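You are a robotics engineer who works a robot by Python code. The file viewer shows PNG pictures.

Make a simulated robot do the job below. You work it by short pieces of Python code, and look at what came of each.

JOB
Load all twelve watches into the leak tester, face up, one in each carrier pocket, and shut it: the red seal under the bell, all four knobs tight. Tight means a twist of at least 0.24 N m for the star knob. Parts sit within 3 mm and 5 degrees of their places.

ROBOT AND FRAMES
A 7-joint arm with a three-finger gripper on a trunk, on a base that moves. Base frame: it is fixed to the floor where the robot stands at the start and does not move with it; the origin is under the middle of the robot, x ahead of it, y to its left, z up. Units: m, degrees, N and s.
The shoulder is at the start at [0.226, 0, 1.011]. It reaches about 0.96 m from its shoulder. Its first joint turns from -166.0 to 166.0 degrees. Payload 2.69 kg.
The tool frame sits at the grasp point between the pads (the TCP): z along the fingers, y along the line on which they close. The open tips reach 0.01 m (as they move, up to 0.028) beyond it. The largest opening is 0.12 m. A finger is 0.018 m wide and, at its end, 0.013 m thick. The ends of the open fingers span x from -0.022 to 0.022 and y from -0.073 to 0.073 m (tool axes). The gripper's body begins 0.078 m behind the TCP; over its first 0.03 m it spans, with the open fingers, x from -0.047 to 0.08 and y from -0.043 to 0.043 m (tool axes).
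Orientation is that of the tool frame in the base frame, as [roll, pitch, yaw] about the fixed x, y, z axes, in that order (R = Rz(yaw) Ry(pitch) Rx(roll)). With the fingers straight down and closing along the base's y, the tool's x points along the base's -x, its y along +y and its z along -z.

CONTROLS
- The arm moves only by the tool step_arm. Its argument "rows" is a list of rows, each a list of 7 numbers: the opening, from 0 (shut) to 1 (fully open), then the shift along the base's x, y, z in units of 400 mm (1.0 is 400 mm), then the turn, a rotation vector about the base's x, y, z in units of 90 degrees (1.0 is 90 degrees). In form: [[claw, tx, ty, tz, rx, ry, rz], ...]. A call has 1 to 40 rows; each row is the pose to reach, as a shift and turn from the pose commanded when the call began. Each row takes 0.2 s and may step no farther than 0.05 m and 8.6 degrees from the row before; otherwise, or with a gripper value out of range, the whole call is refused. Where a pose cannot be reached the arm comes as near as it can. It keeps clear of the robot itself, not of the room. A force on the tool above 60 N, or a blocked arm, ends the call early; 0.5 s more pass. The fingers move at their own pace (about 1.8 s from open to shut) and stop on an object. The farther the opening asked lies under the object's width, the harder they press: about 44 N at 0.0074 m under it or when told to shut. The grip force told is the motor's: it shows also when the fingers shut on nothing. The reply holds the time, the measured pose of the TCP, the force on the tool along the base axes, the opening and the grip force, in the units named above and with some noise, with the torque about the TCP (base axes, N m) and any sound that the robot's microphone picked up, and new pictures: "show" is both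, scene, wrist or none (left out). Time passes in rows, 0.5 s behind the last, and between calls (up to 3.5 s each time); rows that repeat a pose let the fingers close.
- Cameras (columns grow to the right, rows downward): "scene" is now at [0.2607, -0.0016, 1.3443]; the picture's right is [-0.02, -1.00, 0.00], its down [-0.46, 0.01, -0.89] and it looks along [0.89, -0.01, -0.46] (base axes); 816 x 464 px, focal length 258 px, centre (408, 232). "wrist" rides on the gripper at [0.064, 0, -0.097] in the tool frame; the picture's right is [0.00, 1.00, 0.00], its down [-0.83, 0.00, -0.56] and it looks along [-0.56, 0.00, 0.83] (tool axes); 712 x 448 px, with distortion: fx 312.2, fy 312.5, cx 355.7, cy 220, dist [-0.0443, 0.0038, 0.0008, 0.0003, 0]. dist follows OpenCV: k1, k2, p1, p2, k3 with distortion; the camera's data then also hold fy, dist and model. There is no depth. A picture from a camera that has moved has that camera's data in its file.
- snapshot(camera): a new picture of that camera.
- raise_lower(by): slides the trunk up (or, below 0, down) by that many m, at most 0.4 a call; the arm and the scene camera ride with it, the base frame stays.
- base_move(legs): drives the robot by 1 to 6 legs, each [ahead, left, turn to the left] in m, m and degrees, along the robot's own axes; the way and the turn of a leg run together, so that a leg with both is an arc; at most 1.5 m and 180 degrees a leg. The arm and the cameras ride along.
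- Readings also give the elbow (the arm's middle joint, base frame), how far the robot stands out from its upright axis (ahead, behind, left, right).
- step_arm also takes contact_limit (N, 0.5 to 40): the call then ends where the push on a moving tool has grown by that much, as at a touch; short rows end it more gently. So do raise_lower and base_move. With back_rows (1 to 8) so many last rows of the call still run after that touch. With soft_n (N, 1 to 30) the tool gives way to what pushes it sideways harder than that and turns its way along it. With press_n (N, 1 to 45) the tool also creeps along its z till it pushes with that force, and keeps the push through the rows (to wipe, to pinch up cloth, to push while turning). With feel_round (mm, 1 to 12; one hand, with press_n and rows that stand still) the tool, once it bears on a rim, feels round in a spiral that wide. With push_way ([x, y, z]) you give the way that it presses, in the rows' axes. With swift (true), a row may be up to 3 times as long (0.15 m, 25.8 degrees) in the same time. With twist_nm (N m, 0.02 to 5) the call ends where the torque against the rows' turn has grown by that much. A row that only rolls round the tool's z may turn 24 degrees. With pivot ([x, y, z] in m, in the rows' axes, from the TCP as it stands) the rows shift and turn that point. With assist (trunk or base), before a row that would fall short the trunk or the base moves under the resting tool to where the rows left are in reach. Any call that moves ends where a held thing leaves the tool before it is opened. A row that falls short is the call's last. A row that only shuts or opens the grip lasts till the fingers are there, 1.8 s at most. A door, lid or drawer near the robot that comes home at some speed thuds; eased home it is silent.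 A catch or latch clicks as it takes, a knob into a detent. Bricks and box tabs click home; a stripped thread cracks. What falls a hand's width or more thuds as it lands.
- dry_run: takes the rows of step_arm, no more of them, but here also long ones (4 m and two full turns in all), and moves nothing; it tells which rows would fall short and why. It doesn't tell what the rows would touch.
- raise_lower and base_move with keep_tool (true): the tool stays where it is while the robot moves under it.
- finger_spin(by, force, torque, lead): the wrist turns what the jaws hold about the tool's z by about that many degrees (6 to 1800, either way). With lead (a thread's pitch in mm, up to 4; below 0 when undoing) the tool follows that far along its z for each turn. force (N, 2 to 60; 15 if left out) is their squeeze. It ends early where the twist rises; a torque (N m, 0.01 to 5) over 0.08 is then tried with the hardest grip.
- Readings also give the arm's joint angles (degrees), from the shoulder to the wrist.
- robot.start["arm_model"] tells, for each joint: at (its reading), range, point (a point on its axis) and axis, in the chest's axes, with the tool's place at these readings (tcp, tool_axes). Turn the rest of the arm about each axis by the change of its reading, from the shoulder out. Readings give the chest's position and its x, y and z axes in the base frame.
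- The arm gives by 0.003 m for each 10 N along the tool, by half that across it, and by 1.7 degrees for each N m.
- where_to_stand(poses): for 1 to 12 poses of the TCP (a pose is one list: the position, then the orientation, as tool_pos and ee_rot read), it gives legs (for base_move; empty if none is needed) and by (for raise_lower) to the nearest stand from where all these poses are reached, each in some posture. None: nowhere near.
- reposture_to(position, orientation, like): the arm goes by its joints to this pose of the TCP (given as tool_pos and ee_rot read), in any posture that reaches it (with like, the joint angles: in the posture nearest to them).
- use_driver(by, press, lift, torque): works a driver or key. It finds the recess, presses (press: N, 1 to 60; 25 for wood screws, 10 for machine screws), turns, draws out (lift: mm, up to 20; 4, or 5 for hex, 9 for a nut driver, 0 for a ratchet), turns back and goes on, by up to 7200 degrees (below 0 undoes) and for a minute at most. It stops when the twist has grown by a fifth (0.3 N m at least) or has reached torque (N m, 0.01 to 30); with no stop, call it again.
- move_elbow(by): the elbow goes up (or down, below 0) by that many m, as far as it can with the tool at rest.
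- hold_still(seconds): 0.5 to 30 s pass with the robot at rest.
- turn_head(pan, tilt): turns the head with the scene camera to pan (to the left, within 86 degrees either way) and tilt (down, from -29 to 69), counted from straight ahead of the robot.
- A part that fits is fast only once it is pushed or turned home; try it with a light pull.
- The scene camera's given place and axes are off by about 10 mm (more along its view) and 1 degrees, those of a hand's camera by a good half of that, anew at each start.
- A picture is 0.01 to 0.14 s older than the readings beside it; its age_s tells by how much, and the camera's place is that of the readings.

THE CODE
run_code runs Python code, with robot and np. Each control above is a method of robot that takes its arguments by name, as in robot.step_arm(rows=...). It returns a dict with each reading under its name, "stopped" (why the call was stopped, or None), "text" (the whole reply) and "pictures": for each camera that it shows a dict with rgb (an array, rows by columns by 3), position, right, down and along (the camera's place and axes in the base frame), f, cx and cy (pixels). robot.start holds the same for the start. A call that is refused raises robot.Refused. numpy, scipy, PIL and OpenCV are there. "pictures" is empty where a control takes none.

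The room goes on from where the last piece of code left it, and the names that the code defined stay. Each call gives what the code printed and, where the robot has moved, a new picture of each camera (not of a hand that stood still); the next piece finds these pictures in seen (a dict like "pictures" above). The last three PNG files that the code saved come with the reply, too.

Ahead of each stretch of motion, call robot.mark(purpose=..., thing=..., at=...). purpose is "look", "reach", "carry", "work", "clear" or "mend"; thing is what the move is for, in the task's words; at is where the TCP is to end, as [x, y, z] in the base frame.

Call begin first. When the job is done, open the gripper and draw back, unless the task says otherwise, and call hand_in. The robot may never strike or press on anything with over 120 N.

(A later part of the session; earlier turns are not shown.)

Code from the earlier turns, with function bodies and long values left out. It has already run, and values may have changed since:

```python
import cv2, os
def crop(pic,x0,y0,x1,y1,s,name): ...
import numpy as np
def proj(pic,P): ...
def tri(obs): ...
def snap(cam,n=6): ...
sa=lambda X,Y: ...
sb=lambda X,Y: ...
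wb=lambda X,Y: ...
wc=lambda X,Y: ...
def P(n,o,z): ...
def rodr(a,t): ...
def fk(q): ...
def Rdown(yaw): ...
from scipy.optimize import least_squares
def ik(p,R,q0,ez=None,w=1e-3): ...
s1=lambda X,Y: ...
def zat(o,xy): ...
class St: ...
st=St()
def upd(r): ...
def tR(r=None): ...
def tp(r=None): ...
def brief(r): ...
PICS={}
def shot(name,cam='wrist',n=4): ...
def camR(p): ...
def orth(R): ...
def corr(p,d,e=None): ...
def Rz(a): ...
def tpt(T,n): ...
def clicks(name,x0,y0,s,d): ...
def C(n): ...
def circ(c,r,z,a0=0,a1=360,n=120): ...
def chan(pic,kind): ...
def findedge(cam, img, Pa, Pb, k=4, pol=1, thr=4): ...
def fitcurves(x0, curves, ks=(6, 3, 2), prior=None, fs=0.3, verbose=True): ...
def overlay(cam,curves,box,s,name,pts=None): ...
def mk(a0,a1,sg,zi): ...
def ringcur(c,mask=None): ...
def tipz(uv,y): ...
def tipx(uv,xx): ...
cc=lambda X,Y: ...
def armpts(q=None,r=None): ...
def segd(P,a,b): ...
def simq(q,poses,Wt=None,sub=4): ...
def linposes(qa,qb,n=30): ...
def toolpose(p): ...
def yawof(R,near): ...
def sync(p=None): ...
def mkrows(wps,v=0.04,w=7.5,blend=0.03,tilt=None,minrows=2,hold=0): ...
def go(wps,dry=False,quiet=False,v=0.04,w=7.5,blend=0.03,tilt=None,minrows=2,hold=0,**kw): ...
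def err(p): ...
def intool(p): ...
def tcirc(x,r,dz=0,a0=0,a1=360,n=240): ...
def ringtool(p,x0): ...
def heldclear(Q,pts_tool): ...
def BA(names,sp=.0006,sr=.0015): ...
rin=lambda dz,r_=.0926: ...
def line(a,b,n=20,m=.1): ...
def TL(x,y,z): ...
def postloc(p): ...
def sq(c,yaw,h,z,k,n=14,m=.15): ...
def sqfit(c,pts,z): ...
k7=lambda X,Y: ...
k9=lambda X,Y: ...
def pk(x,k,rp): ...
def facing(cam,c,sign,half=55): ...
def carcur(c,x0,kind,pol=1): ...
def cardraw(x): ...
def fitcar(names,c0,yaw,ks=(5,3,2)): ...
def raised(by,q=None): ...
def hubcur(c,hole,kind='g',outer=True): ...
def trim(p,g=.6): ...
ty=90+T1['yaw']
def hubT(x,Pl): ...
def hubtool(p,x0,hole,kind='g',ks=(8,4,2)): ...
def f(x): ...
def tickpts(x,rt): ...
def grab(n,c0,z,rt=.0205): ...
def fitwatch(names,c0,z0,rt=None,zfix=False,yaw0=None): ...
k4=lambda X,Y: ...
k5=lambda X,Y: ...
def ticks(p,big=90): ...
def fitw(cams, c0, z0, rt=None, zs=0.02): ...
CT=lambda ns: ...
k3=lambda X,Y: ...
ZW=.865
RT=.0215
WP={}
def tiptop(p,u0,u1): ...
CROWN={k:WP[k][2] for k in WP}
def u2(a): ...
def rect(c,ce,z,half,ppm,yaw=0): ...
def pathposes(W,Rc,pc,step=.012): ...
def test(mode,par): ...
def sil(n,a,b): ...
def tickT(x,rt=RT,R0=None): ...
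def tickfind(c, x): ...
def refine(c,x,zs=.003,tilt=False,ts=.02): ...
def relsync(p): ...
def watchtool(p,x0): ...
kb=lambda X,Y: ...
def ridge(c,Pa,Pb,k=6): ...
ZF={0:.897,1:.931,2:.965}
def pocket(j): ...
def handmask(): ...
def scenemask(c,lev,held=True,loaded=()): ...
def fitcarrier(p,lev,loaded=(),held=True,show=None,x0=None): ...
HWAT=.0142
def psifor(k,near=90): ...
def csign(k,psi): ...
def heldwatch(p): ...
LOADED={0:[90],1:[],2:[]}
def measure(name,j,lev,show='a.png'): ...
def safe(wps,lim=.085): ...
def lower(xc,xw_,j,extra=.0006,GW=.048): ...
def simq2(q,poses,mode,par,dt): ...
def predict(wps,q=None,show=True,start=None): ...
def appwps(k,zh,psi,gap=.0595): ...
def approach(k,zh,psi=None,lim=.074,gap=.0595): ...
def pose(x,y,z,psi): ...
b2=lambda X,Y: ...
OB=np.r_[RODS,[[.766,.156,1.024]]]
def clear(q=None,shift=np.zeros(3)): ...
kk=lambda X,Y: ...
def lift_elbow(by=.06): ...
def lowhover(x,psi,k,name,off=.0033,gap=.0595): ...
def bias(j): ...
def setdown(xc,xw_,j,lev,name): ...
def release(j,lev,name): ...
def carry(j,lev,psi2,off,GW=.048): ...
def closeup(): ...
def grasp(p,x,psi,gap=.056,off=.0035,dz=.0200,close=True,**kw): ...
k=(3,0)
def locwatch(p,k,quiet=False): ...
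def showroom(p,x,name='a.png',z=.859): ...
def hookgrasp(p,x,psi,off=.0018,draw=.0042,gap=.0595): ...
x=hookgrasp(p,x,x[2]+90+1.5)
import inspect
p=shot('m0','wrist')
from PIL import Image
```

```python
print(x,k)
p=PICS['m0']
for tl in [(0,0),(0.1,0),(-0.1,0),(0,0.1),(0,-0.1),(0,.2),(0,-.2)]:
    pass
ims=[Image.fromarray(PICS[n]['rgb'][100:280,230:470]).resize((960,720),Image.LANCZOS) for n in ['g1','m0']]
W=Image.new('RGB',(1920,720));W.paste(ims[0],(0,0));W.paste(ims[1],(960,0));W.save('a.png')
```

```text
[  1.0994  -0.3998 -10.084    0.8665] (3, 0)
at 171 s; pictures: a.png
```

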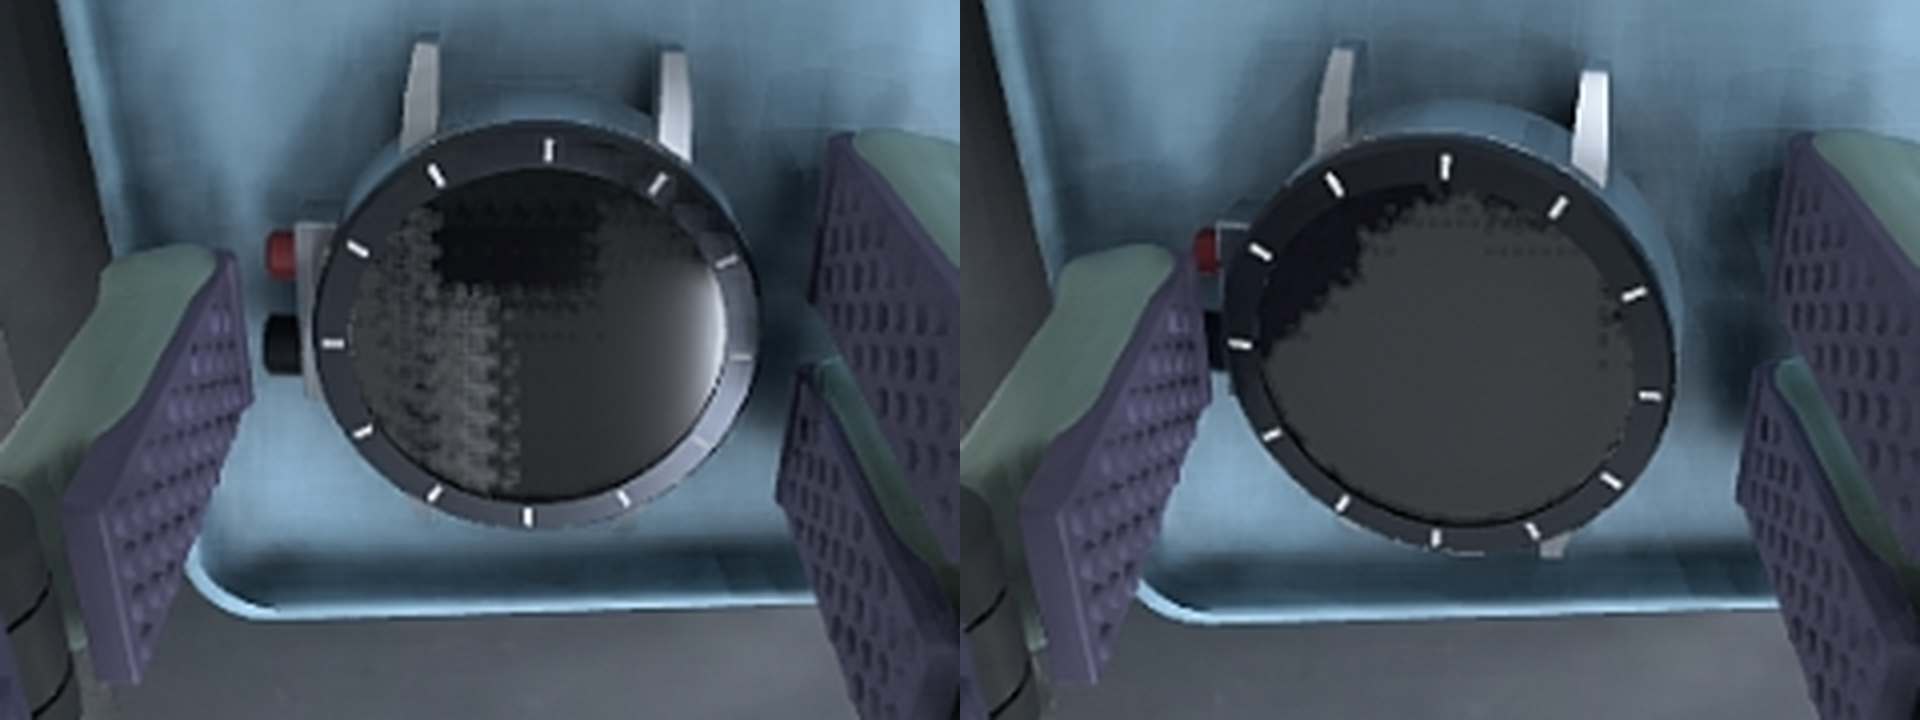

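```python
p=PICS['m0'];c=C(p)
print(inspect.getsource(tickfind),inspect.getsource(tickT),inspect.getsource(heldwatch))
# ticks picked by hand from the crop
pts=np.array([[1445,167],[1558,208],[1633,294],[1650,395],[1611,481],[1532,531],[1436,538],[1343,503],[1272,434],[1240,343],[1260,252],[1334,184]],float)
uv=np.c_[(pts[:,0]-960+.5)/4+230-.5,(pts[:,1]+.5)/4+100-.5]
best=None
for s in range(12):
  for dr in(1,-1):
    U=np.roll(uv[::dr],s,0)
    r_=least_squares(lambda y:(proj(c,tickT(y))-U).ravel(),np.r_[x,0,0],x_scale='jac')
    if abs(r_.x[2]-x[2])<15 and (best is None or r_.cost<best.cost): best=r_
y=best.x;print(y[:4],np.degrees(y[4:]),best.cost)
t,R=toolpose(p);print(t,(R.T@(np.r_[y[:2],y[3]]-t))*1000)
print(robot.hold_still.__doc__ if hasattr(robot.hold_still,'__doc__') else '')
```

```text
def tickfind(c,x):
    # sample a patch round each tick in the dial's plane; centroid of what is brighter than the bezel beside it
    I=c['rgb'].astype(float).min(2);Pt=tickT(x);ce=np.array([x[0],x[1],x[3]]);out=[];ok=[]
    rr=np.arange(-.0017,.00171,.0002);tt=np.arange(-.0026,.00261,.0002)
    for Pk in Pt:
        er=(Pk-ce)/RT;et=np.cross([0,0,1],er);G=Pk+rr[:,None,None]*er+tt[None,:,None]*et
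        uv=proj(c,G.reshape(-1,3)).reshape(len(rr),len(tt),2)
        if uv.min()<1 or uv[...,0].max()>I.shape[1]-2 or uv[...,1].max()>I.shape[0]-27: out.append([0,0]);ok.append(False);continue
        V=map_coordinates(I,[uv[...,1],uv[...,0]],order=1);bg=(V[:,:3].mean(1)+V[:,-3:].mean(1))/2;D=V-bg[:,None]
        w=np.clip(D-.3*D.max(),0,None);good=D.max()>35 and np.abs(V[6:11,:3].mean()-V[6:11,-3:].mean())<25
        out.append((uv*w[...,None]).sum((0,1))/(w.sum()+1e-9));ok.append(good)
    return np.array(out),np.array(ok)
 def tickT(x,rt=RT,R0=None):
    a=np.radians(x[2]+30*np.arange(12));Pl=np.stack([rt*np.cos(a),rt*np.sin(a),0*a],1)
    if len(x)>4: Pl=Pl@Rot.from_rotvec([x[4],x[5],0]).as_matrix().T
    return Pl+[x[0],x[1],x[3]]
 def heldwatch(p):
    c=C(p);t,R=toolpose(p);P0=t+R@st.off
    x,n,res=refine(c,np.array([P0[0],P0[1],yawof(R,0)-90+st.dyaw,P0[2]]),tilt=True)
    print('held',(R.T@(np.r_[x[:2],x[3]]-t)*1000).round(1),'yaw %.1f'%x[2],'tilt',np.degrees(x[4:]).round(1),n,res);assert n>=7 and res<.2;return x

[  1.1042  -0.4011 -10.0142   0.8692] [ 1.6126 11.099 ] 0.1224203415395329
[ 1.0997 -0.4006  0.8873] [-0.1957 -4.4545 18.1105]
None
at 171 s; pictures: none, as the robot has not moved
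```

```python
for n in list(PICS)[-12:]:
    q=PICS[n]
    try:
        t,R=toolpose(q);print(n,t.round(4),'yaw %.1f'%yawof(R,80),'z axis',R[:,2].round(4),q['gap'])
    except Exception as e: print(n,e)
brief(st.r)
print({k_:v for k_,v in WP.items() if k_[0]>=2},CROWN)
print(list(PICS))
```

```text
m12e [ 0.7317 -0.1859  0.9658] yaw 84.4 z axis [ 0.0073  0.0003 -1.    ] 0.0527
m12f [ 0.7317 -0.1859  0.9658] yaw 84.4 z axis [ 0.0072  0.0006 -1.    ] 0.0599
a20 [ 1.0349 -0.3968  0.9465] yaw 82.8 z axis [ 0.      0.0004 -1.    ] 0.0599
b20 [ 1.0346 -0.3929  0.8995] yaw 82.8 z axis [ 0.0003  0.0008 -1.    ] 0.0599
d20 [ 0.7917 -0.133   0.9766] yaw 174.7 z axis [-0.0013  0.0075 -1.    ] 0.0528
e120 [ 0.7883 -0.1325  0.9725] yaw 174.6 z axis [-0.0023  0.0065 -1.    ] 0.0528
e20 [ 0.7889 -0.1313  0.9658] yaw 174.6 z axis [-0.0018  0.0049 -1.    ] 0.0528
f20 [ 0.7888 -0.1313  0.9658] yaw 174.6 z axis [-0.0018  0.0045 -1.    ] 0.0595
a30 [ 1.1034 -0.4005  0.9005] yaw 79.8 z axis [ 0.0014 -0.0024 -1.    ] 0.0595
a30b [ 1.1033 -0.4001  0.9003] yaw 79.9 z axis [ 0.0018 -0.0019 -1.    ] 0.0595
g1 [ 1.1003 -0.4016  0.8889] yaw 81.5 z axis [ 0.0014 -0.0031 -1.    ] 0.0595
m0 [ 1.0997 -0.4006  0.8873] yaw 81.4 z axis [ 0.0042 -0.002  -1.    ] 0.0597
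t 171.4 pos [1.0989, -0.4005, 0.8873] rot [-179.8, -0.2, -98.7] yaw 81.3 F [1.2, -0.7, 2.2] T [-0.03, -0.07, -0.04] gap 0.0597 gf 0.6 
  q [-36.6, 106.2, 100.5, 66.2, 70.8, 86.9, 71.4] elbow [0.7632, -0.2647, 1.1284] stopped None
  extra {"joints allow a turn about the tool's z of": [100.0, -250.0]}
{(2, 0): array([ 1.0319, -0.3933, -7.0979,  0.8649,  0.0215]), (3, 0): array([  1.1031,  -0.4008, -10.3237,   0.8649,   0.0215]), (2, 1): array([ 1.0322, -0.4629, -3.041 ,  0.8648,  0.0215]), (3, 1): array([ 1.0956, -0.4731, -7.1676,  0.8649,  0.0215]), (2, 2): array([ 1.0261, -0.536 ,  3.0298,  0.8649,  0.0215]), (3, 2): array([ 1.0871, -0.5445, -0.97  ,  0.865 ,  0.0215])} {(0, 0): np.float64(0.36179918738727207), (1, 0): np.float64(1.8186304794658905), (2, 0): np.float64(-7.097862631359872), (3, 0): np.float64(-10.323724187401636), (0, 1): np.float64(2.1712408046261795), (1, 1): np.float64(-13.020043804957139), (2, 1): np.float64(176.9590392369603), (3, 1): np.float64(-7.167629204742551), (0, 2): np.float64(-93.33821122237886), (1, 2): np.float64(-9.478724526438931), (2, 2): np.float64(183.02983636445143), (3, 2): -0.97}
['w0', 's0', 's1', 'w1', 's2', 'w2', 's3', 'w3', 's4', 'w4', 's5', 'w5', 'w6', 's6', 'w7', 's7', 'w8', 's8', 'w9', 's9', 'w10', 's10', 'w11', 's11', 'w12', 's12', 'w13', 's13', 'w14', 'w15', 's15', 'w16', 'w17', 'a00', 's16', 'b00', 'b00b', 'c00', 'd00', 'e00', 'f00', 'a01', 'g', 'h', 'd01', 'e01', 'f01', 'a02', 'd02', 'e02', 'f02', 'a10', 'd10', 'e10', 'f10', 'w20', 'w21', 's21', 'w22', 'w23', 'w24', 'w25', 'w26', 'w27', 's27', 'a11', 'b11', 'd11', 'e11', 'f11', 'a12', 'd12', 'e12', 'f12', 'm12', 'm12b', 'm12c', 'm12d', 'm12e', 'm12f', 'a20', 'b20', 'd20', 'e120', 'e20', 'f20', 'a30', 'a30b', 'g1', 'm0']
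at 171 s; pictures: none, as the robot has not moved
```

```python
p=PICS['m0'];relsync(p);a=st.cp.copy();psi=st.cyaw;uu=u2(psi-90)
robot.mark(purpose='mend',thing='watch',at=[*(a[:2]-.010*uu),a[2]+.0025])
r=go([[*(a[:2]-.0005*uu),a[2]+.0027,psi,.0595],[*(a[:2]-.0100*uu),a[2]+.0027,psi,.0595]],v=.003,blend=.0008,hold=1)
q=shot('m1');t,R=toolpose(q)
best=None
for d_ in np.arange(-.008,.003,.0015):
    P0=t+R@np.array([0,d_,.0232])
    try: x2,n,res=refine(C(q),np.array([P0[0],P0[1],-10.,P0[2]]),tilt=True)
    except Exception: continue
    if best is None or n-20*res>best[1]-20*best[2]: best=(x2,n,res)
x2,n,res=best;print(x2[:4],np.degrees(x2[4:]),n,res,'in tool',(R.T@(np.r_[x2[:2],x2[3]]-t)*1000).round(1))
crop(q,230,100,470,280,4,'b.png');showroom(q,x2[:4])
```

```text
t 172.9 pos [1.0898, -0.3982, 0.891] rot [-179.6, -0.2, -98.7] yaw 81.3 F [1.7, -0.5, 1.6] T [-0.02, -0.08, -0.01] gap 0.0597 gf 0.6 
  q [-38.5, 106.8, 100.1, 69.2, 70.6, 86.5, 70.4] elbow [0.7558, -0.2529, 1.1324] stopped None
  extra {"joints allow a turn about the tool's z of": [100.0, -250.0]}
[  1.0966  -0.3992 -10.5671   0.8659] [-0.0394  0.5734] 12 0.05 in tool [-0.6 -6.7 23.5]
at 173 s; pictures: scene, wrist, b.png, a.png
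```

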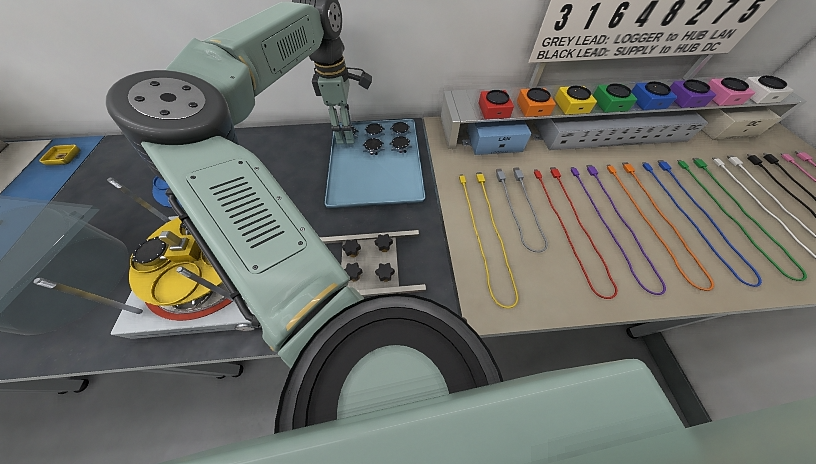

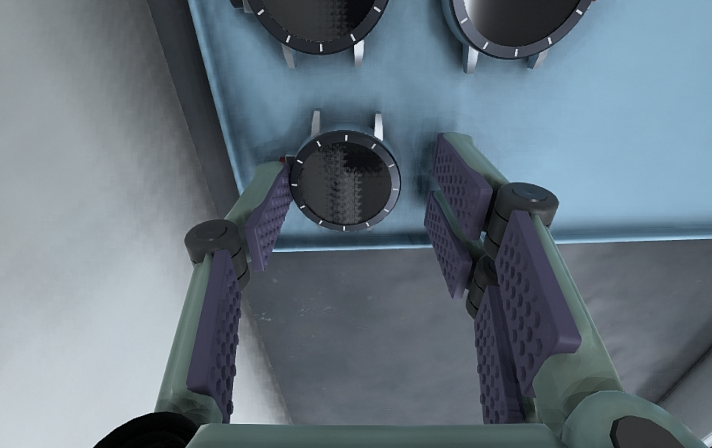

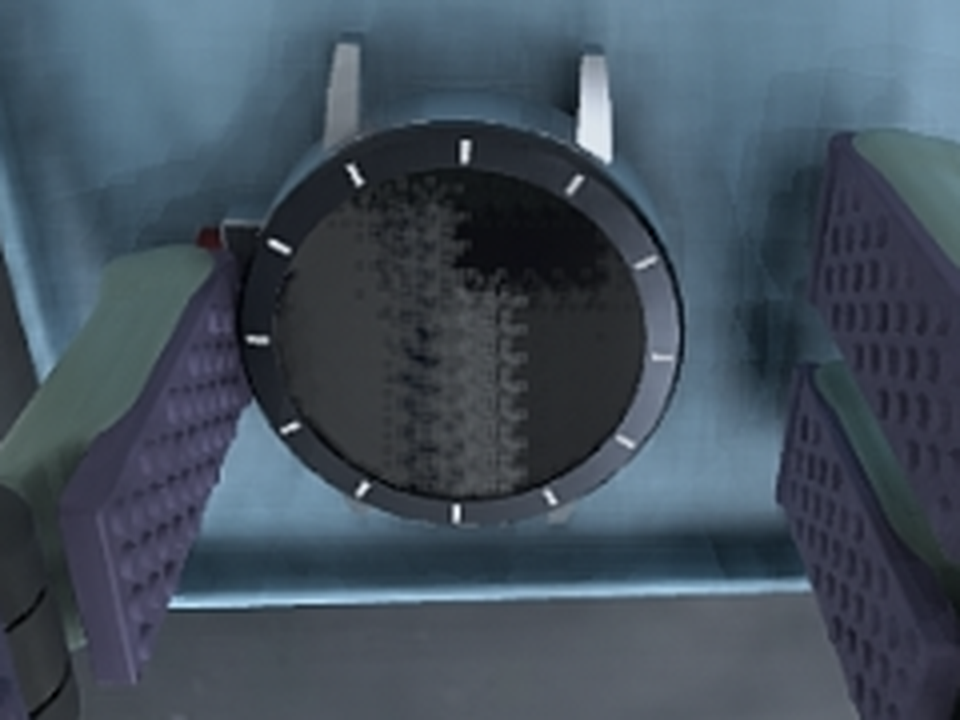

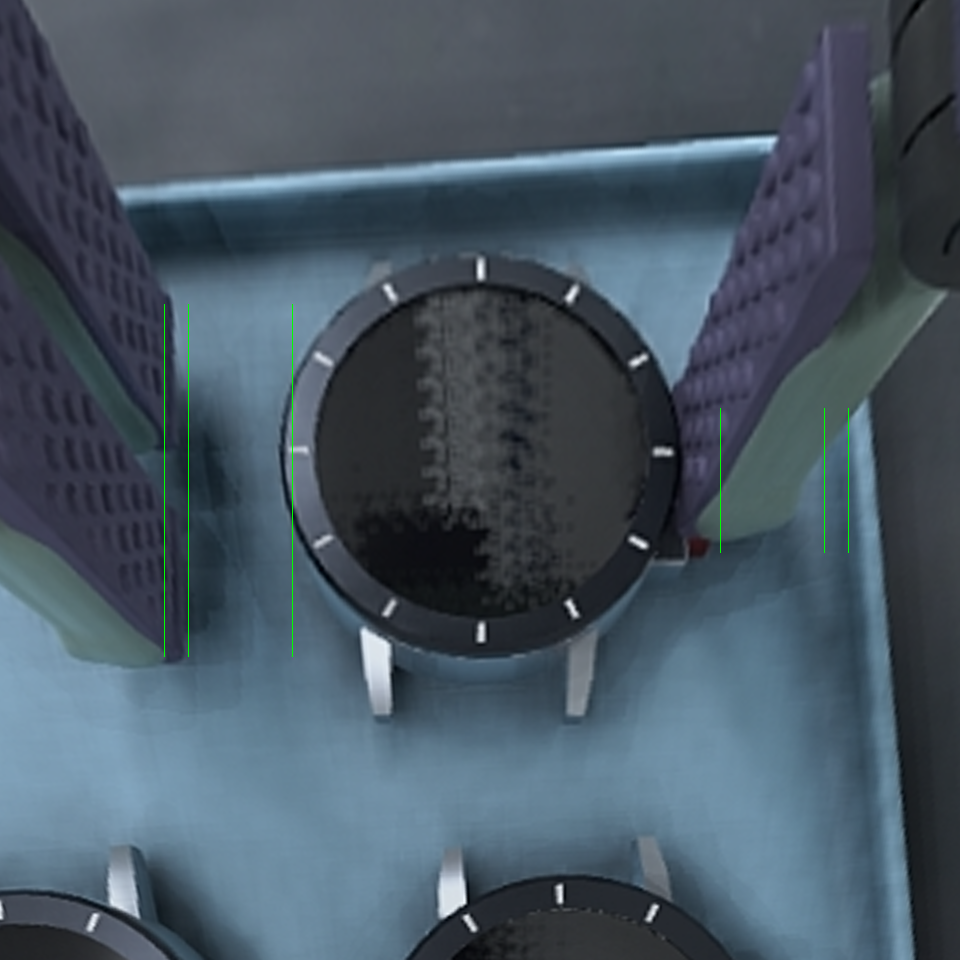

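```python
def findw(q,guess_tool,yaw,span=.003):
    t,R=toolpose(q);best=None
    for dy in np.arange(-span,span+1e-6,.0015):
      for dx in (0,-.0015,.0015):
        P0=t+R@(np.array(guess_tool)+[dx,dy,0])
        try: x2,n,res=refine(C(q),np.array([P0[0],P0[1],yaw,P0[2]]),tilt=True)
        except Exception: continue
        if best is None or n-20*res>best[1]-20*best[2]: best=(x2,n,res)
    x2,n,res=best;o=R.T@(np.r_[x2[:2],x2[3]]-t);print(x2[:4],'tilt',np.degrees(x2[4:]).round(1),n,res,'in tool',(o*1000).round(1));return x2,o
x=x2[:4].copy();WP[k][:2]=x[:2];relsync(q);psi=x[2]+90+.8
g=x[:2]+.0020*u2(x[2])
robot.mark(purpose='reach',thing='watch',at=[*g,x[3]+.0197])
r=go([[*g,st.cp[2]+.0003,psi,.0595]],v=.005,hold=0)
q=shot('m2');x2,o=findw(q,[0,.002,.0235],x[2]);crop(q,230,100,470,280,4,'b.png')
```

```text
t 174.0 pos [1.0978, -0.3987, 0.8902] rot [179.9, 0.3, -99.8] yaw 80.2 F [0.2, -0.2, 0.2] T [0.0, -0.02, -0.02] gap 0.0596 gf 0.1 
  q [-36.5, 106.4, 100.6, 66.1, 71.0, 87.6, 72.5] elbow [0.7619, -0.2639, 1.1287] stopped None
  extra {"joints allow a turn about the tool's z of": [100.0, -250.0]}
[  1.0953  -0.4002 -10.0674   0.8666] tilt [0.  0.1] 10 0.04 in tool [ 0.2  1.5 22.9]
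at 174 s; pictures: scene, wrist, b.png
```

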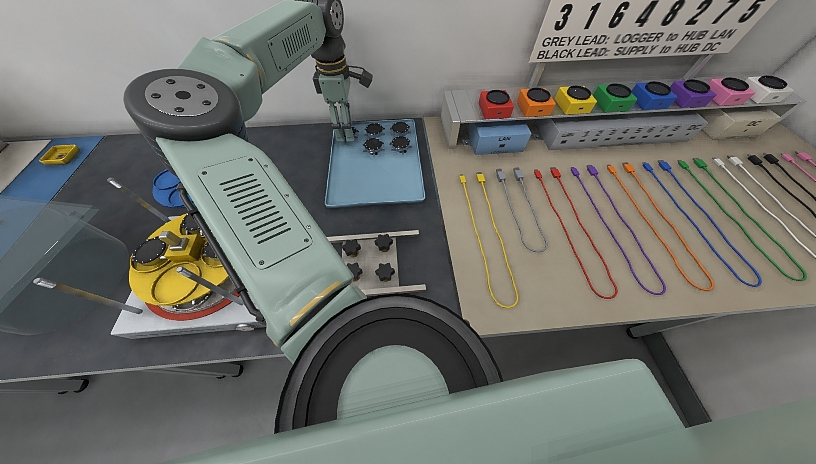

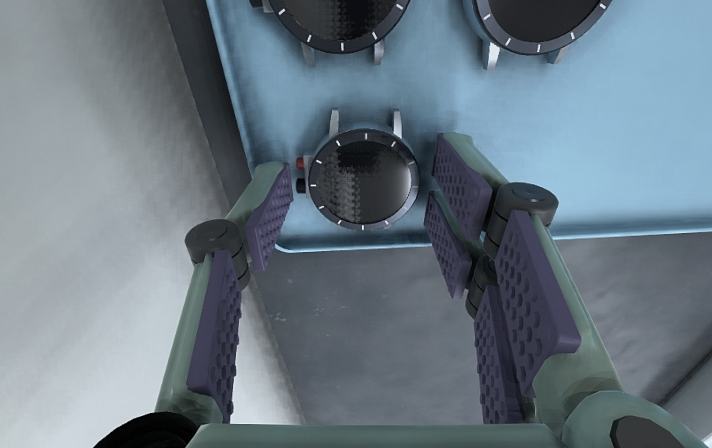

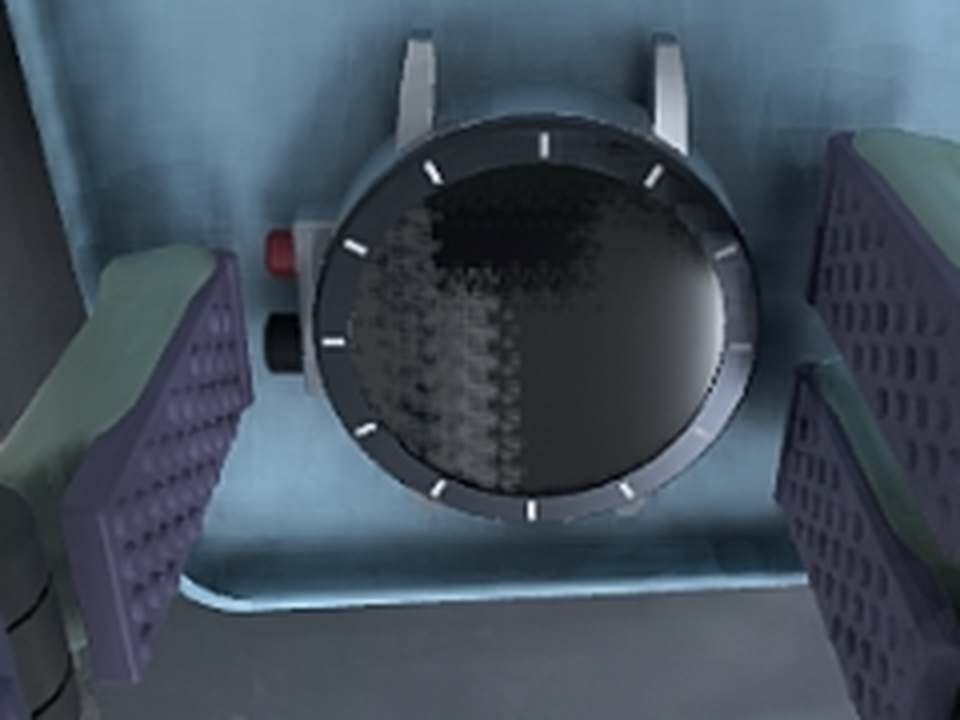

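```python
x=x2[:4].copy();WP[k][:2]=x[:2];a=st.cp.copy()
r=go([[*(a[:2]+.0003*u2(x[2])),a[2]-(o[2]-.0196),st.cyaw,.0595]],v=.003,hold=1)
q=shot('g');x2,o=findw(q,[0,.002,.0197],x[2]);st.pre=o;x=x2[:4].copy();crop(q,230,100,470,280,4,'b.png')
assert r['force'][2]<1.8 and abs(o[2]-.0197)<.0009 and np.abs(x2[4:]).max()<.02
closeup()
```

```text
t 174.9 pos [1.0969, -0.3988, 0.8857] rot [179.9, 0.3, -99.7] yaw 80.3 F [1.1, -0.2, 0.4] T [0.02, 0.01, 0.01] gap 0.0596 gf 0.0 
  q [-36.5, 106.2, 100.7, 66.3, 71.2, 87.2, 72.3] elbow [0.766, -0.2637, 1.1258] stopped None
  extra {"joints allow a turn about the tool's z of": [100.0, -250.0]}
[  1.0954  -0.3983 -10.1723   0.8674] tilt [-0.1 -0. ] 11 0.06 in tool [ 0.2  1.5 19.1]
gap 0.0529 grip 21.0
held [ 0.4  3.6 19.4] yaw off 0.0 11 0.03
at 176 s; pictures: scene, wrist, b.png
```

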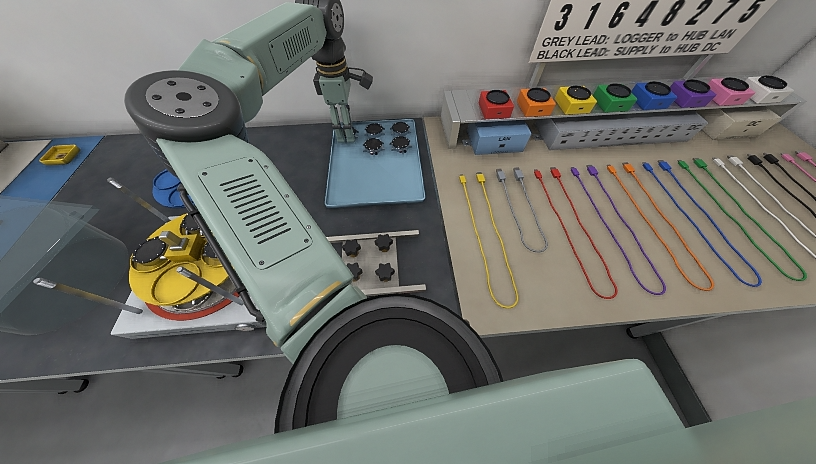

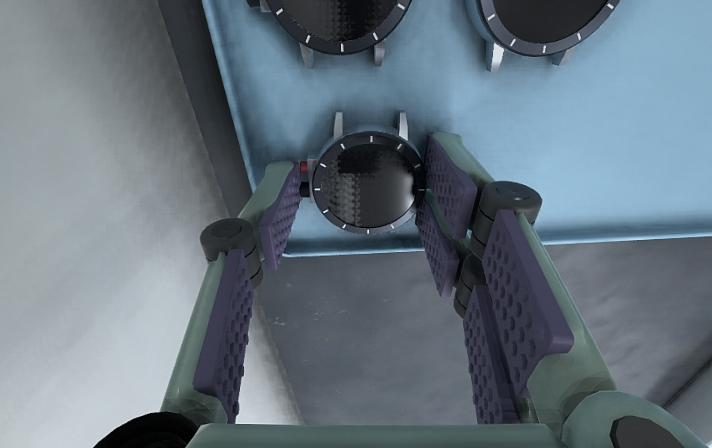

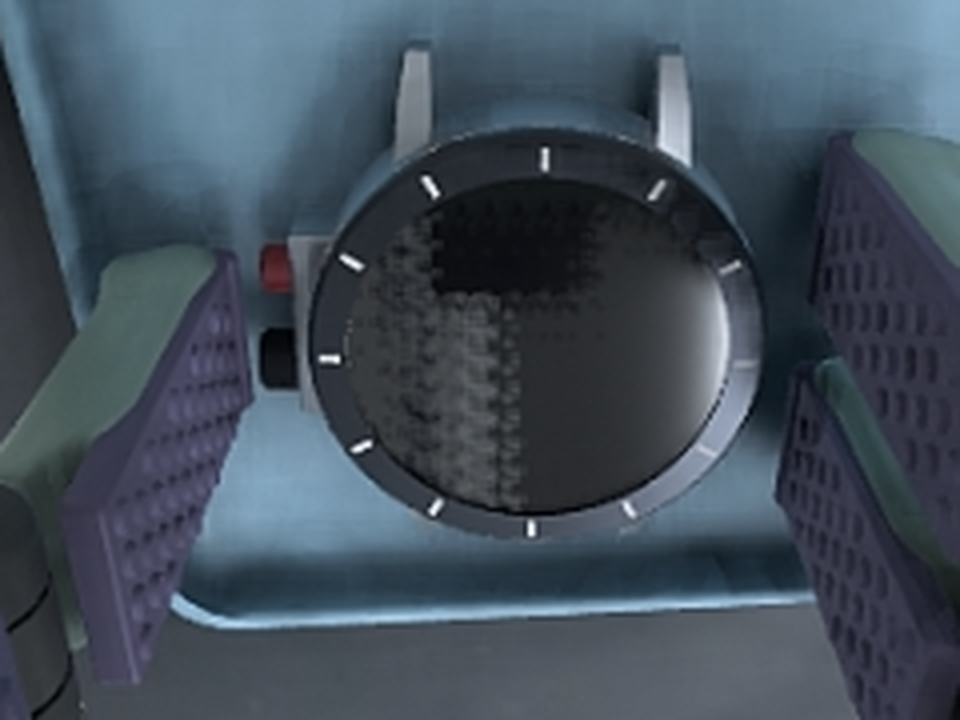

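```python
lev=1;j=180
r=carry(j,lev,ty+90,st.off);print('clear',clear())
xc,xw_,d,h=measure('d30',j,lev)
```

```text
predicted clearance 0.114 end q [-120.  108.   72.  119.   66.   96.    3.]
t 180.8 pos [0.6775, -0.1232, 0.9728] rot [179.6, 0.2, -5.1] yaw 174.9 F [-0.1, -0.6, -0.1] T [0.0, 0.0, 0.03] gap 0.0529 gf 20.4 
  q [-118.3, 103.2, 69.7, 118.9, 67.9, 100.9, 0.6] elbow [0.3245, -0.125, 1.1253] stopped None
  extra {"joints allow a turn about the tool's z of": [170.0, -20.0]}
clear [0.276 0.185]
n [0, 0, 0, 0, 24, 6, 13, 17, 0, 0, 16, 0, 9, 12, 3] med res 0.11
held [ 0.6  3.6 19.3] yaw 84.8 tilt [-0.2 -0.2] 11 0.04
d30 carrier [ 0.7324 -0.1297 -5.4335  0.933 ] offset mm [0.6 1.3] height mm 7.8
at 181 s; pictures: scene, wrist, a.png
```

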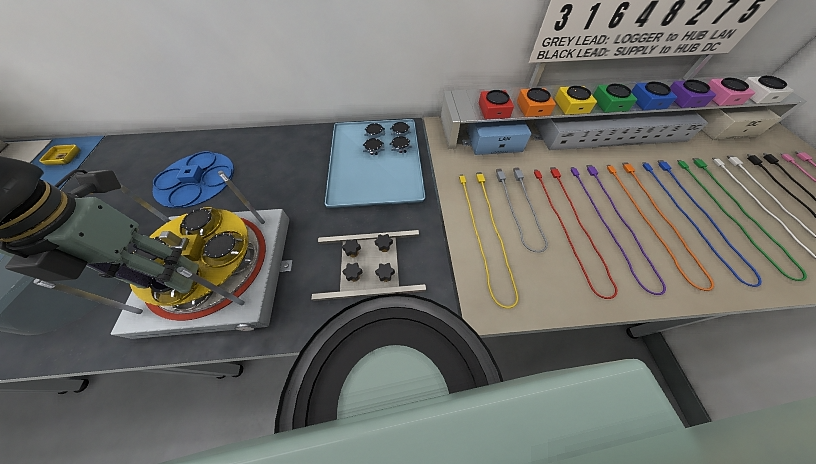

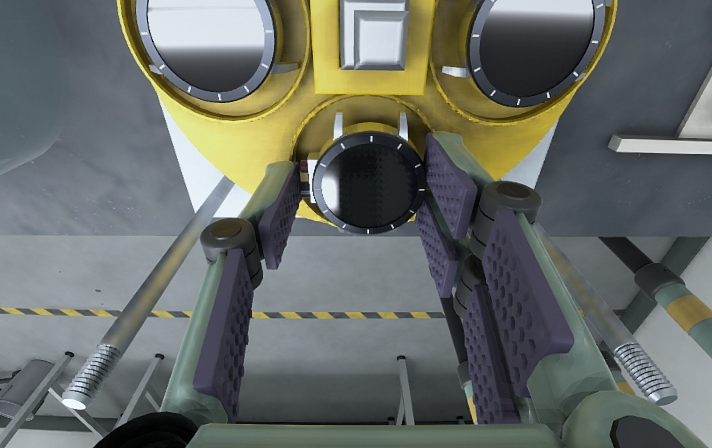

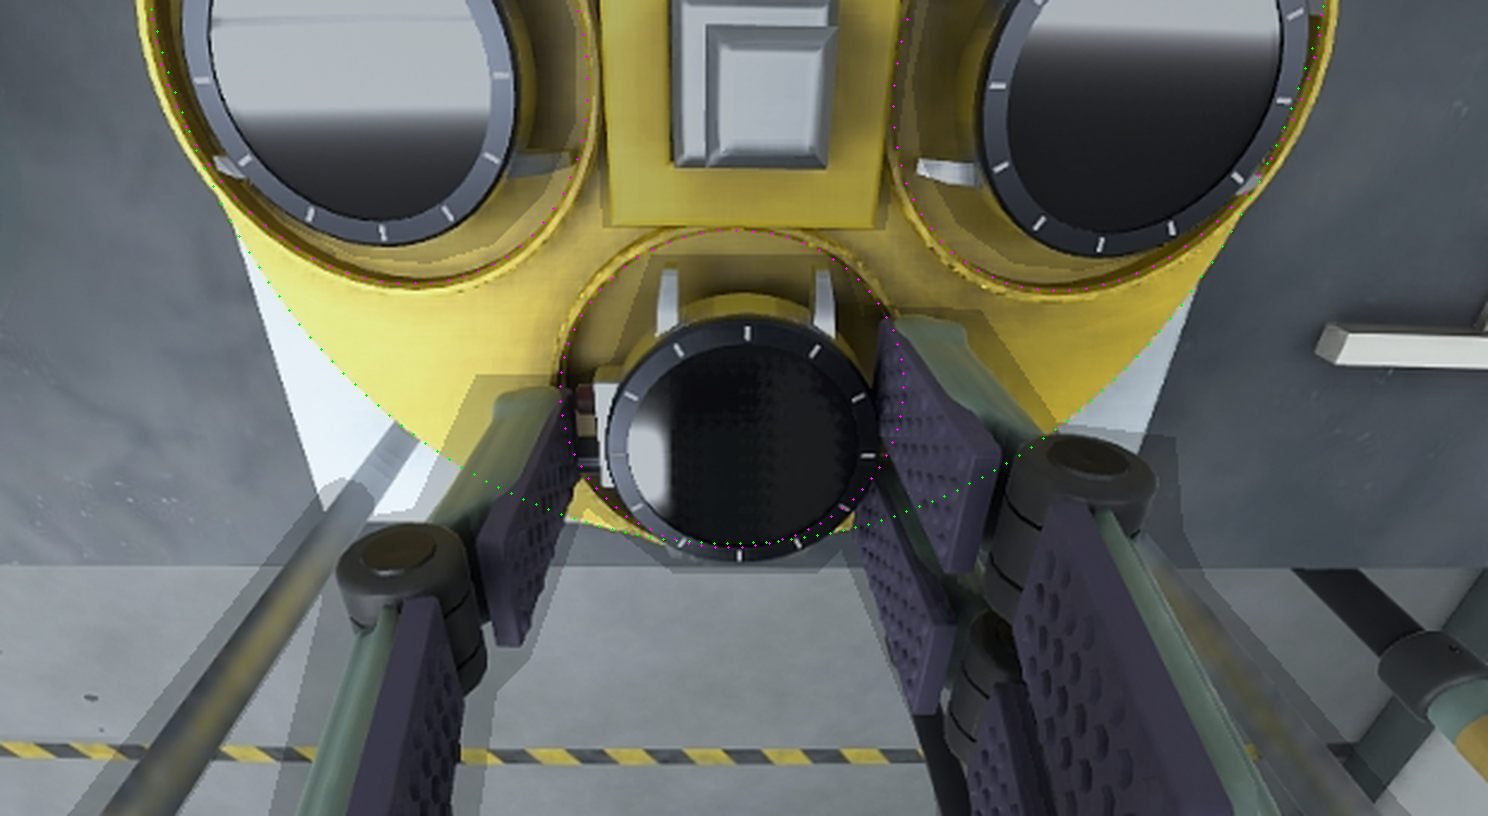

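```python
setdown(xc,xw_,j,lev,'30')
```

```text
n [0, 0, 0, 0, 25, 15, 0, 0, 0, 0, 4, 0, 27, 0, 1] med res 0.28
held [ 0.5  3.6 19.4] yaw 84.8 tilt [-0.3 -0.1] 12 0.04
e130 carrier [ 0.734  -0.1315 -4.9921  0.9318] offset mm [-0.8 -1.6] height mm 4.7
t 183.2 pos [0.6763, -0.1226, 0.9647] rot [179.6, 0.1, -5.3] yaw 174.7 F [-1.0, 0.2, 1.8] T [0.03, 0.0, 0.02] gap 0.0529 gf 20.4 
  q [-118.5, 102.6, 70.5, 119.5, 68.8, 100.4, 0.6] elbow [0.3247, -0.1256, 1.1198] stopped None
  extra {'mean force': [-0.44, 0.41, 1.78], "joints allow a turn about the tool's z of": [170.0, -30.0]}
n [0, 0, 0, 0, 25, 0, 3, 0, 16, 2, 0, 6, 0, 10, 3, 3] med res 0.18
held [ 0.6  3.6 19.3] yaw 84.8 tilt [-0.3 -0.2] 11 0.05
e30 carrier [ 0.7337 -0.131  -5.5332  0.931 ] offset mm [1.  0.7] height mm 0.6
Traceback (most recent call last):
  File "code115", line 1, in <module>
    setdown(xc,xw_,j,lev,'30')
    ~~~~~~~^^^^^^^^^^^^^^^^^^^
  File "code101", line 17, in setdown
    assert h<.0013 and np.linalg.norm(d)<.0012 and np.abs(xw_[4:]).max()<np.radians(1.5) and r['mean force'][2]<2.5,'not seated'
           ^^^^^^^^^^^^^^^^^^^^^^^^^^^^^^^^^^^^^^^^^^^^^^^^^^^^^^^^^^^^^^^^^^^^^^^^^^^^^^^^^^^^^^^^^^^^^^^^^^^^^^^^
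AssertionError: not seated
at 183 s; pictures: scene, wrist
```

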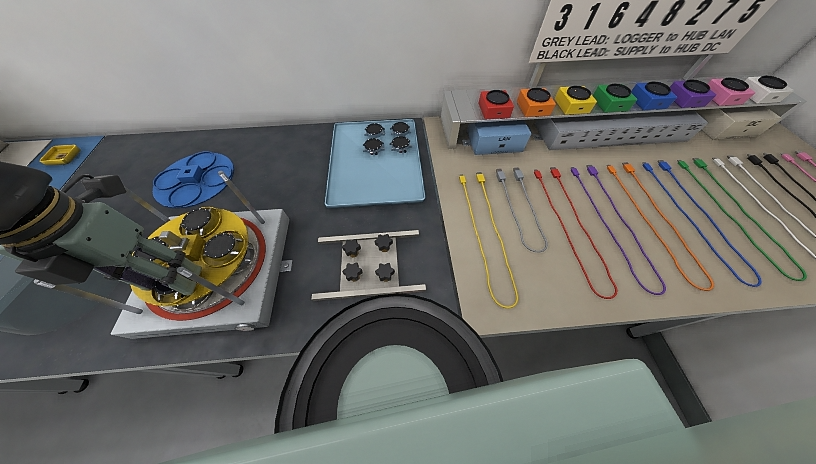

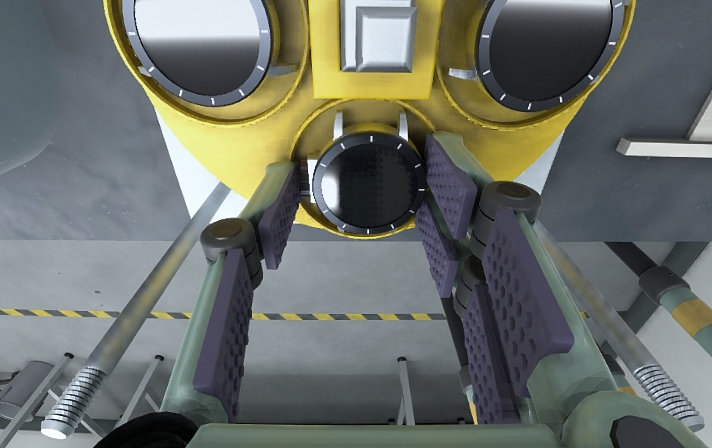

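```python
p=PICS['e30'];crop(p,230,60,510,270,5,'a.png')
c=C(p)
for jj in(90,-90):
    best=None
    for a_ in(-5,-15,5):
      for dx in(-.0015,0,.0015):
        for dy in(-.0015,0,.0015):
          try: x2,n,res=refine(c,np.array([*(pocket(jj)+[dx,dy]),a_,ZF[1]+HWAT]))
          except Exception: continue
          if best is None or n-20*res>best[1]-20*best[2]: best=(x2,n,res)
    print(jj,best)
print(heldwatch(p))
```

```text
90 (array([ 0.7384, -0.0753, -5.0677,  0.9455]), 7, 0.08)
-90 (array([ 0.727 , -0.1882, -5.9052,  0.9451]), 7, 0.06)
held [ 0.6  3.6 19.3] yaw 84.8 tilt [-0.3 -0.2] 11 0.05
[ 0.6769 -0.1263 84.7745  0.9458 -0.0051 -0.0032]
at 183 s; pictures: a.png
```

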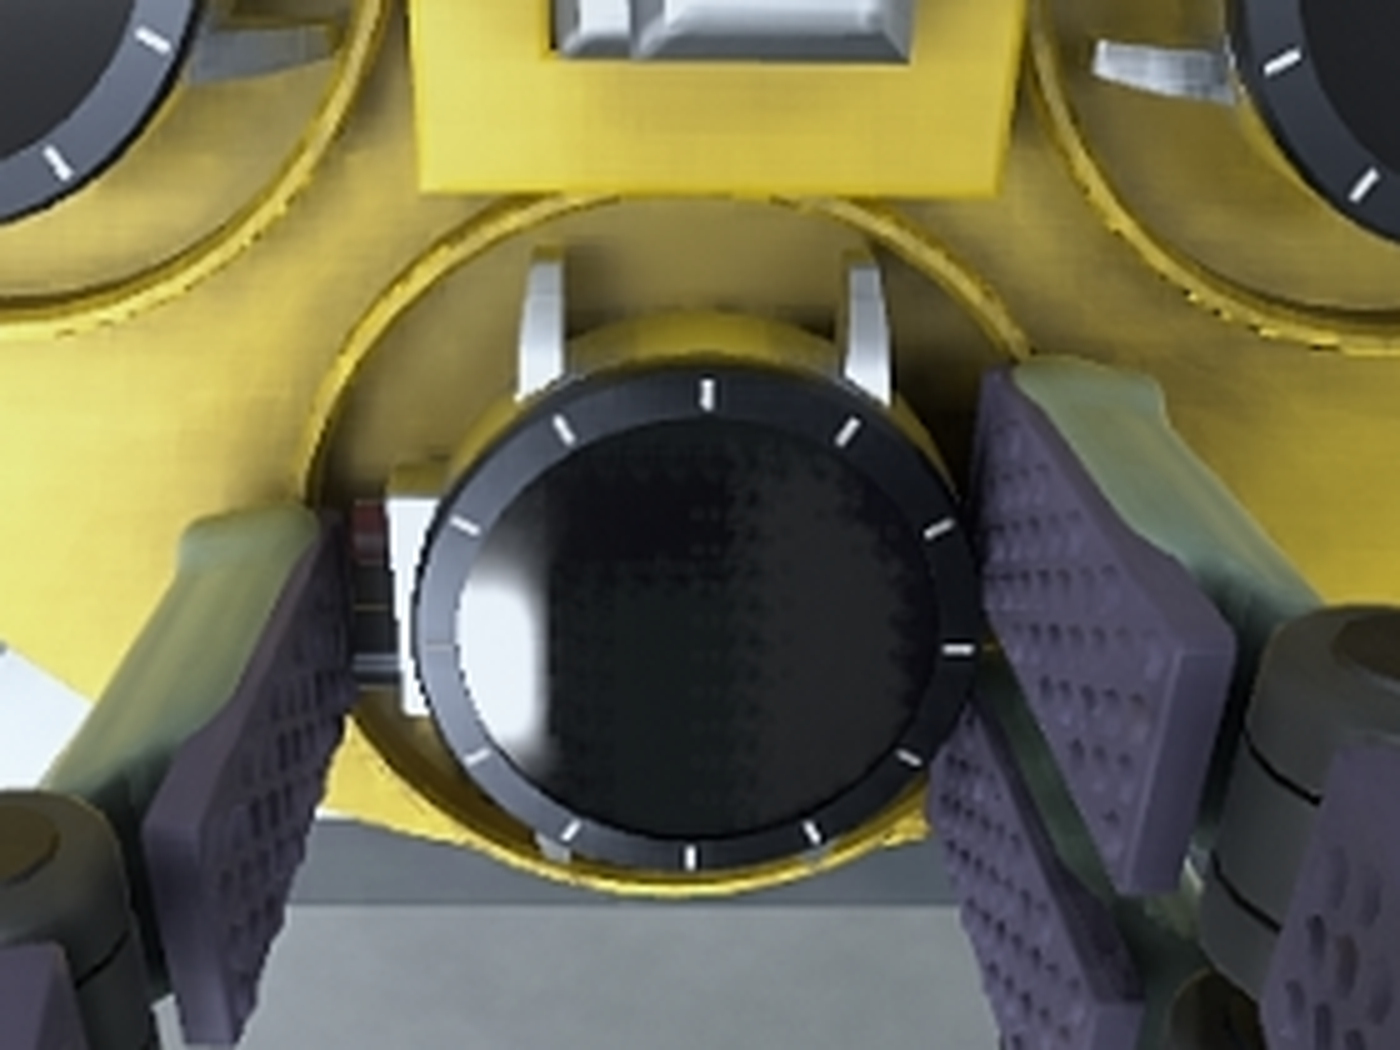

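```python
robot.mark(purpose='clear',thing='watch',at=[st.cp[0],st.cp[1],1.07])
r=go([[*st.cp,st.cyaw,.0595]],minrows=1)
p=shot('f30');xw_=heldwatch(p);print(xw_)
crop(p,230,60,510,270,4,'a.png')
assert np.abs(xw_[4:]).max()<np.radians(1.2) and abs(xw_[3]-.9455)<.001
LOADED[1].append(180)
a=st.cp.copy();y0=st.cyaw;cb=np.array([1.0039,-.0176])
wps=[[a[0],a[1],1.075,y0,.0595],[.80,-.11,1.08,y0-45,.056],[*(cb*.9+.1*a[:2]),1.05,88,.053],[*cb,.99,84.9,.053],[*cb,.935,84.9,.053],[*cb,.8885,84.9,.053]]
predict(wps);go(wps,dry=True)
print(OB)
```

```text
t 183.8 pos [0.6764, -0.1229, 0.9642] rot [179.8, 0.1, -5.3] yaw 174.7 F [1.2, -0.7, 1.9] T [-0.02, -0.04, -0.01] gap 0.0596 gf 0.1 
  q [-118.5, 102.5, 70.5, 119.6, 68.8, 100.3, 0.6] elbow [0.3249, -0.1298, 1.1232] stopped None
  extra {'mean force': [0.05, -0.63, 2.05], "joints allow a turn about the tool's z of": [170.0, -30.0]}
held [ 0.   2.2 19.4] yaw 83.6 tilt [-0.  -0.4] 12 0.05
[ 0.6766 -0.1251 83.5503  0.9451 -0.0004 -0.0071]
[  0.678  -0.122   1.075 174.639] [-118.  113.   62.  109.   58.  106.    4.] clear [0.277 0.189]
[  0.8    -0.11    1.08  129.639] [-96. 113.  69.  92.  65. 108.  47.] clear [0.226 0.233]
[ 0.971 -0.028  1.05  88.   ] [-59. 111.  87.  38.  79. 108. 112.] clear [0.119 0.145]
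[ 1.004 -0.018  0.99  84.9  ] [-53. 106.  90.  28.  83. 104. 119.] clear [0.089 0.114]
[ 1.004 -0.018  0.935 84.9  ] [-58. 102.  90.  39.  83.  99. 114.] clear [0.072 0.098]
[ 1.004 -0.018  0.888 84.9  ] [-60.  98.  91.  43.  84.  96. 112.] clear [0.061 0.08 ]
21 rows; dry: every row is in reach
[[ 0.6441 -0.2042  1.0277]
 [ 0.6594 -0.0409  1.0277]
 [ 0.8074 -0.2195  1.0277]
 [ 0.8228 -0.0562  1.0277]
 [ 0.766   0.156   1.024 ]]
at 184 s; pictures: scene, wrist, a.png
```

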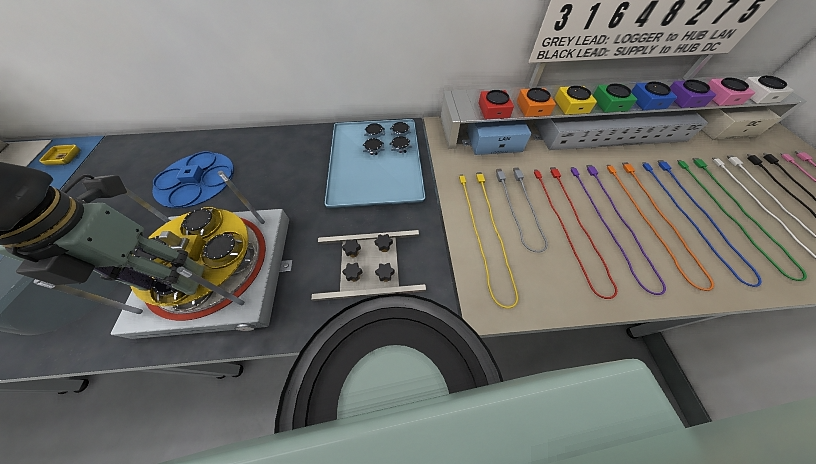

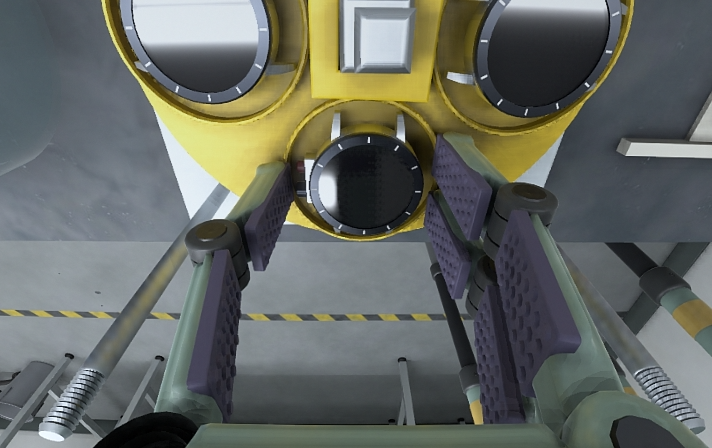

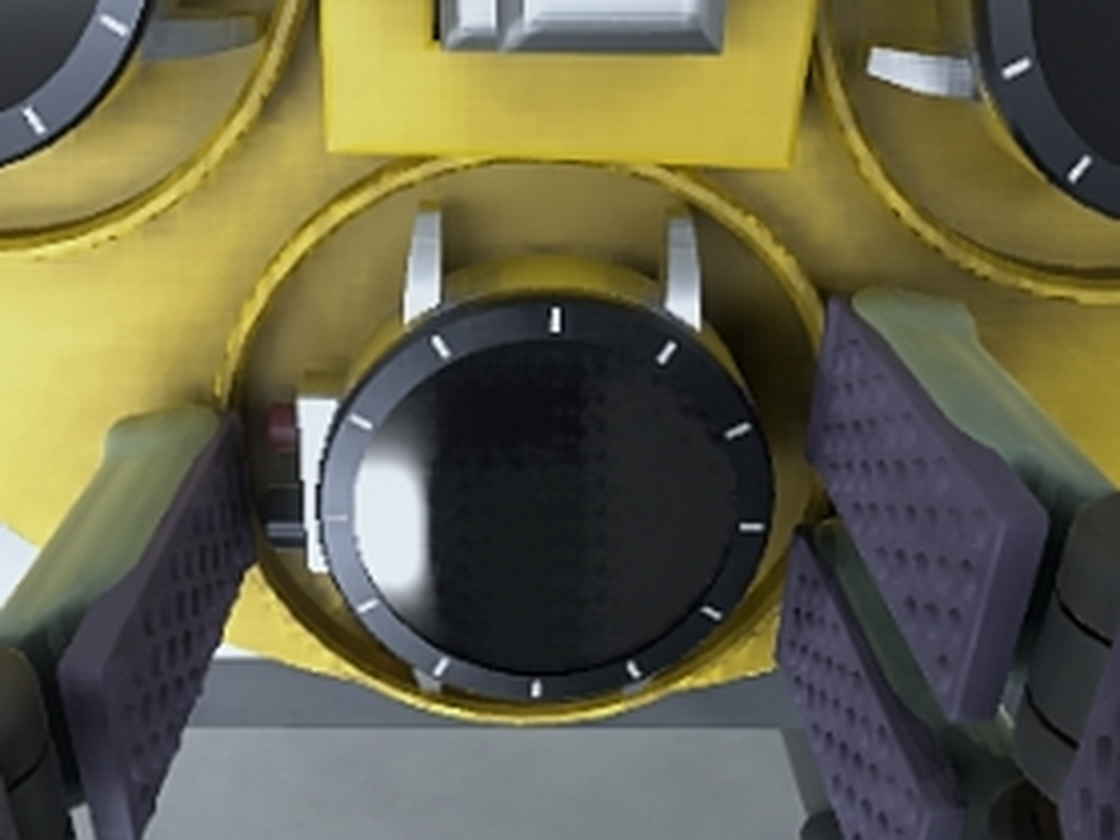

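```python
robot.mark(purpose='reach',thing='blue carrier',at=[*cb,.8885])
wps=[[a[0],a[1],1.075,y0,.0595],[.80,-.11,1.082,y0-45,.056],[*(cb*.9+.1*a[:2]),1.055,88,.053],[*cb,1.0,84.9,.053],[*cb,.975,84.9,.053]]
r=go(wps,blend=.025);print('clear',clear())
p=shot('cb0');xb2=fitcar(['cb0'],cb,-5.14);print(xb2)
predict([[*cb,.935,84.9,.053],[*cb,.8885,84.9,.053]])
overlay(C(p),[circ(xb2,.0905,.85+.003,n=200)],(60,0,680,340),2.2,'a.png')
```

```text
t 188.1 pos [1.0033, -0.0173, 0.9746] rot [179.8, 0.1, -95.0] yaw 85.0 F [0.5, -0.7, -0.3] T [0.04, 0.01, -0.03] gap 0.0532 gf 0.0 
  q [-54.4, 103.1, 83.8, 31.7, 88.5, 104.4, 117.2] elbow [0.6956, -0.1814, 1.1187] stopped None
  extra {"joints allow a turn about the tool's z of": [50.0, -290.0]}
clear [0.075 0.101]
[ 1.005  -0.0172 -5.0593  0.0893  0.8535  0.0554  0.0323  0.0342  0.8592  0.0184  0.8755]
[ 1.004 -0.018  0.935 84.9  ] [-58. 100.  84.  39.  89. 101. 114.] clear [0.062 0.09 ]
[ 1.004 -0.018  0.888 84.9  ] [-60.  96.  85.  43.  90.  98. 112.] clear [0.052 0.073]
at 188 s; pictures: scene, wrist, a.png
```

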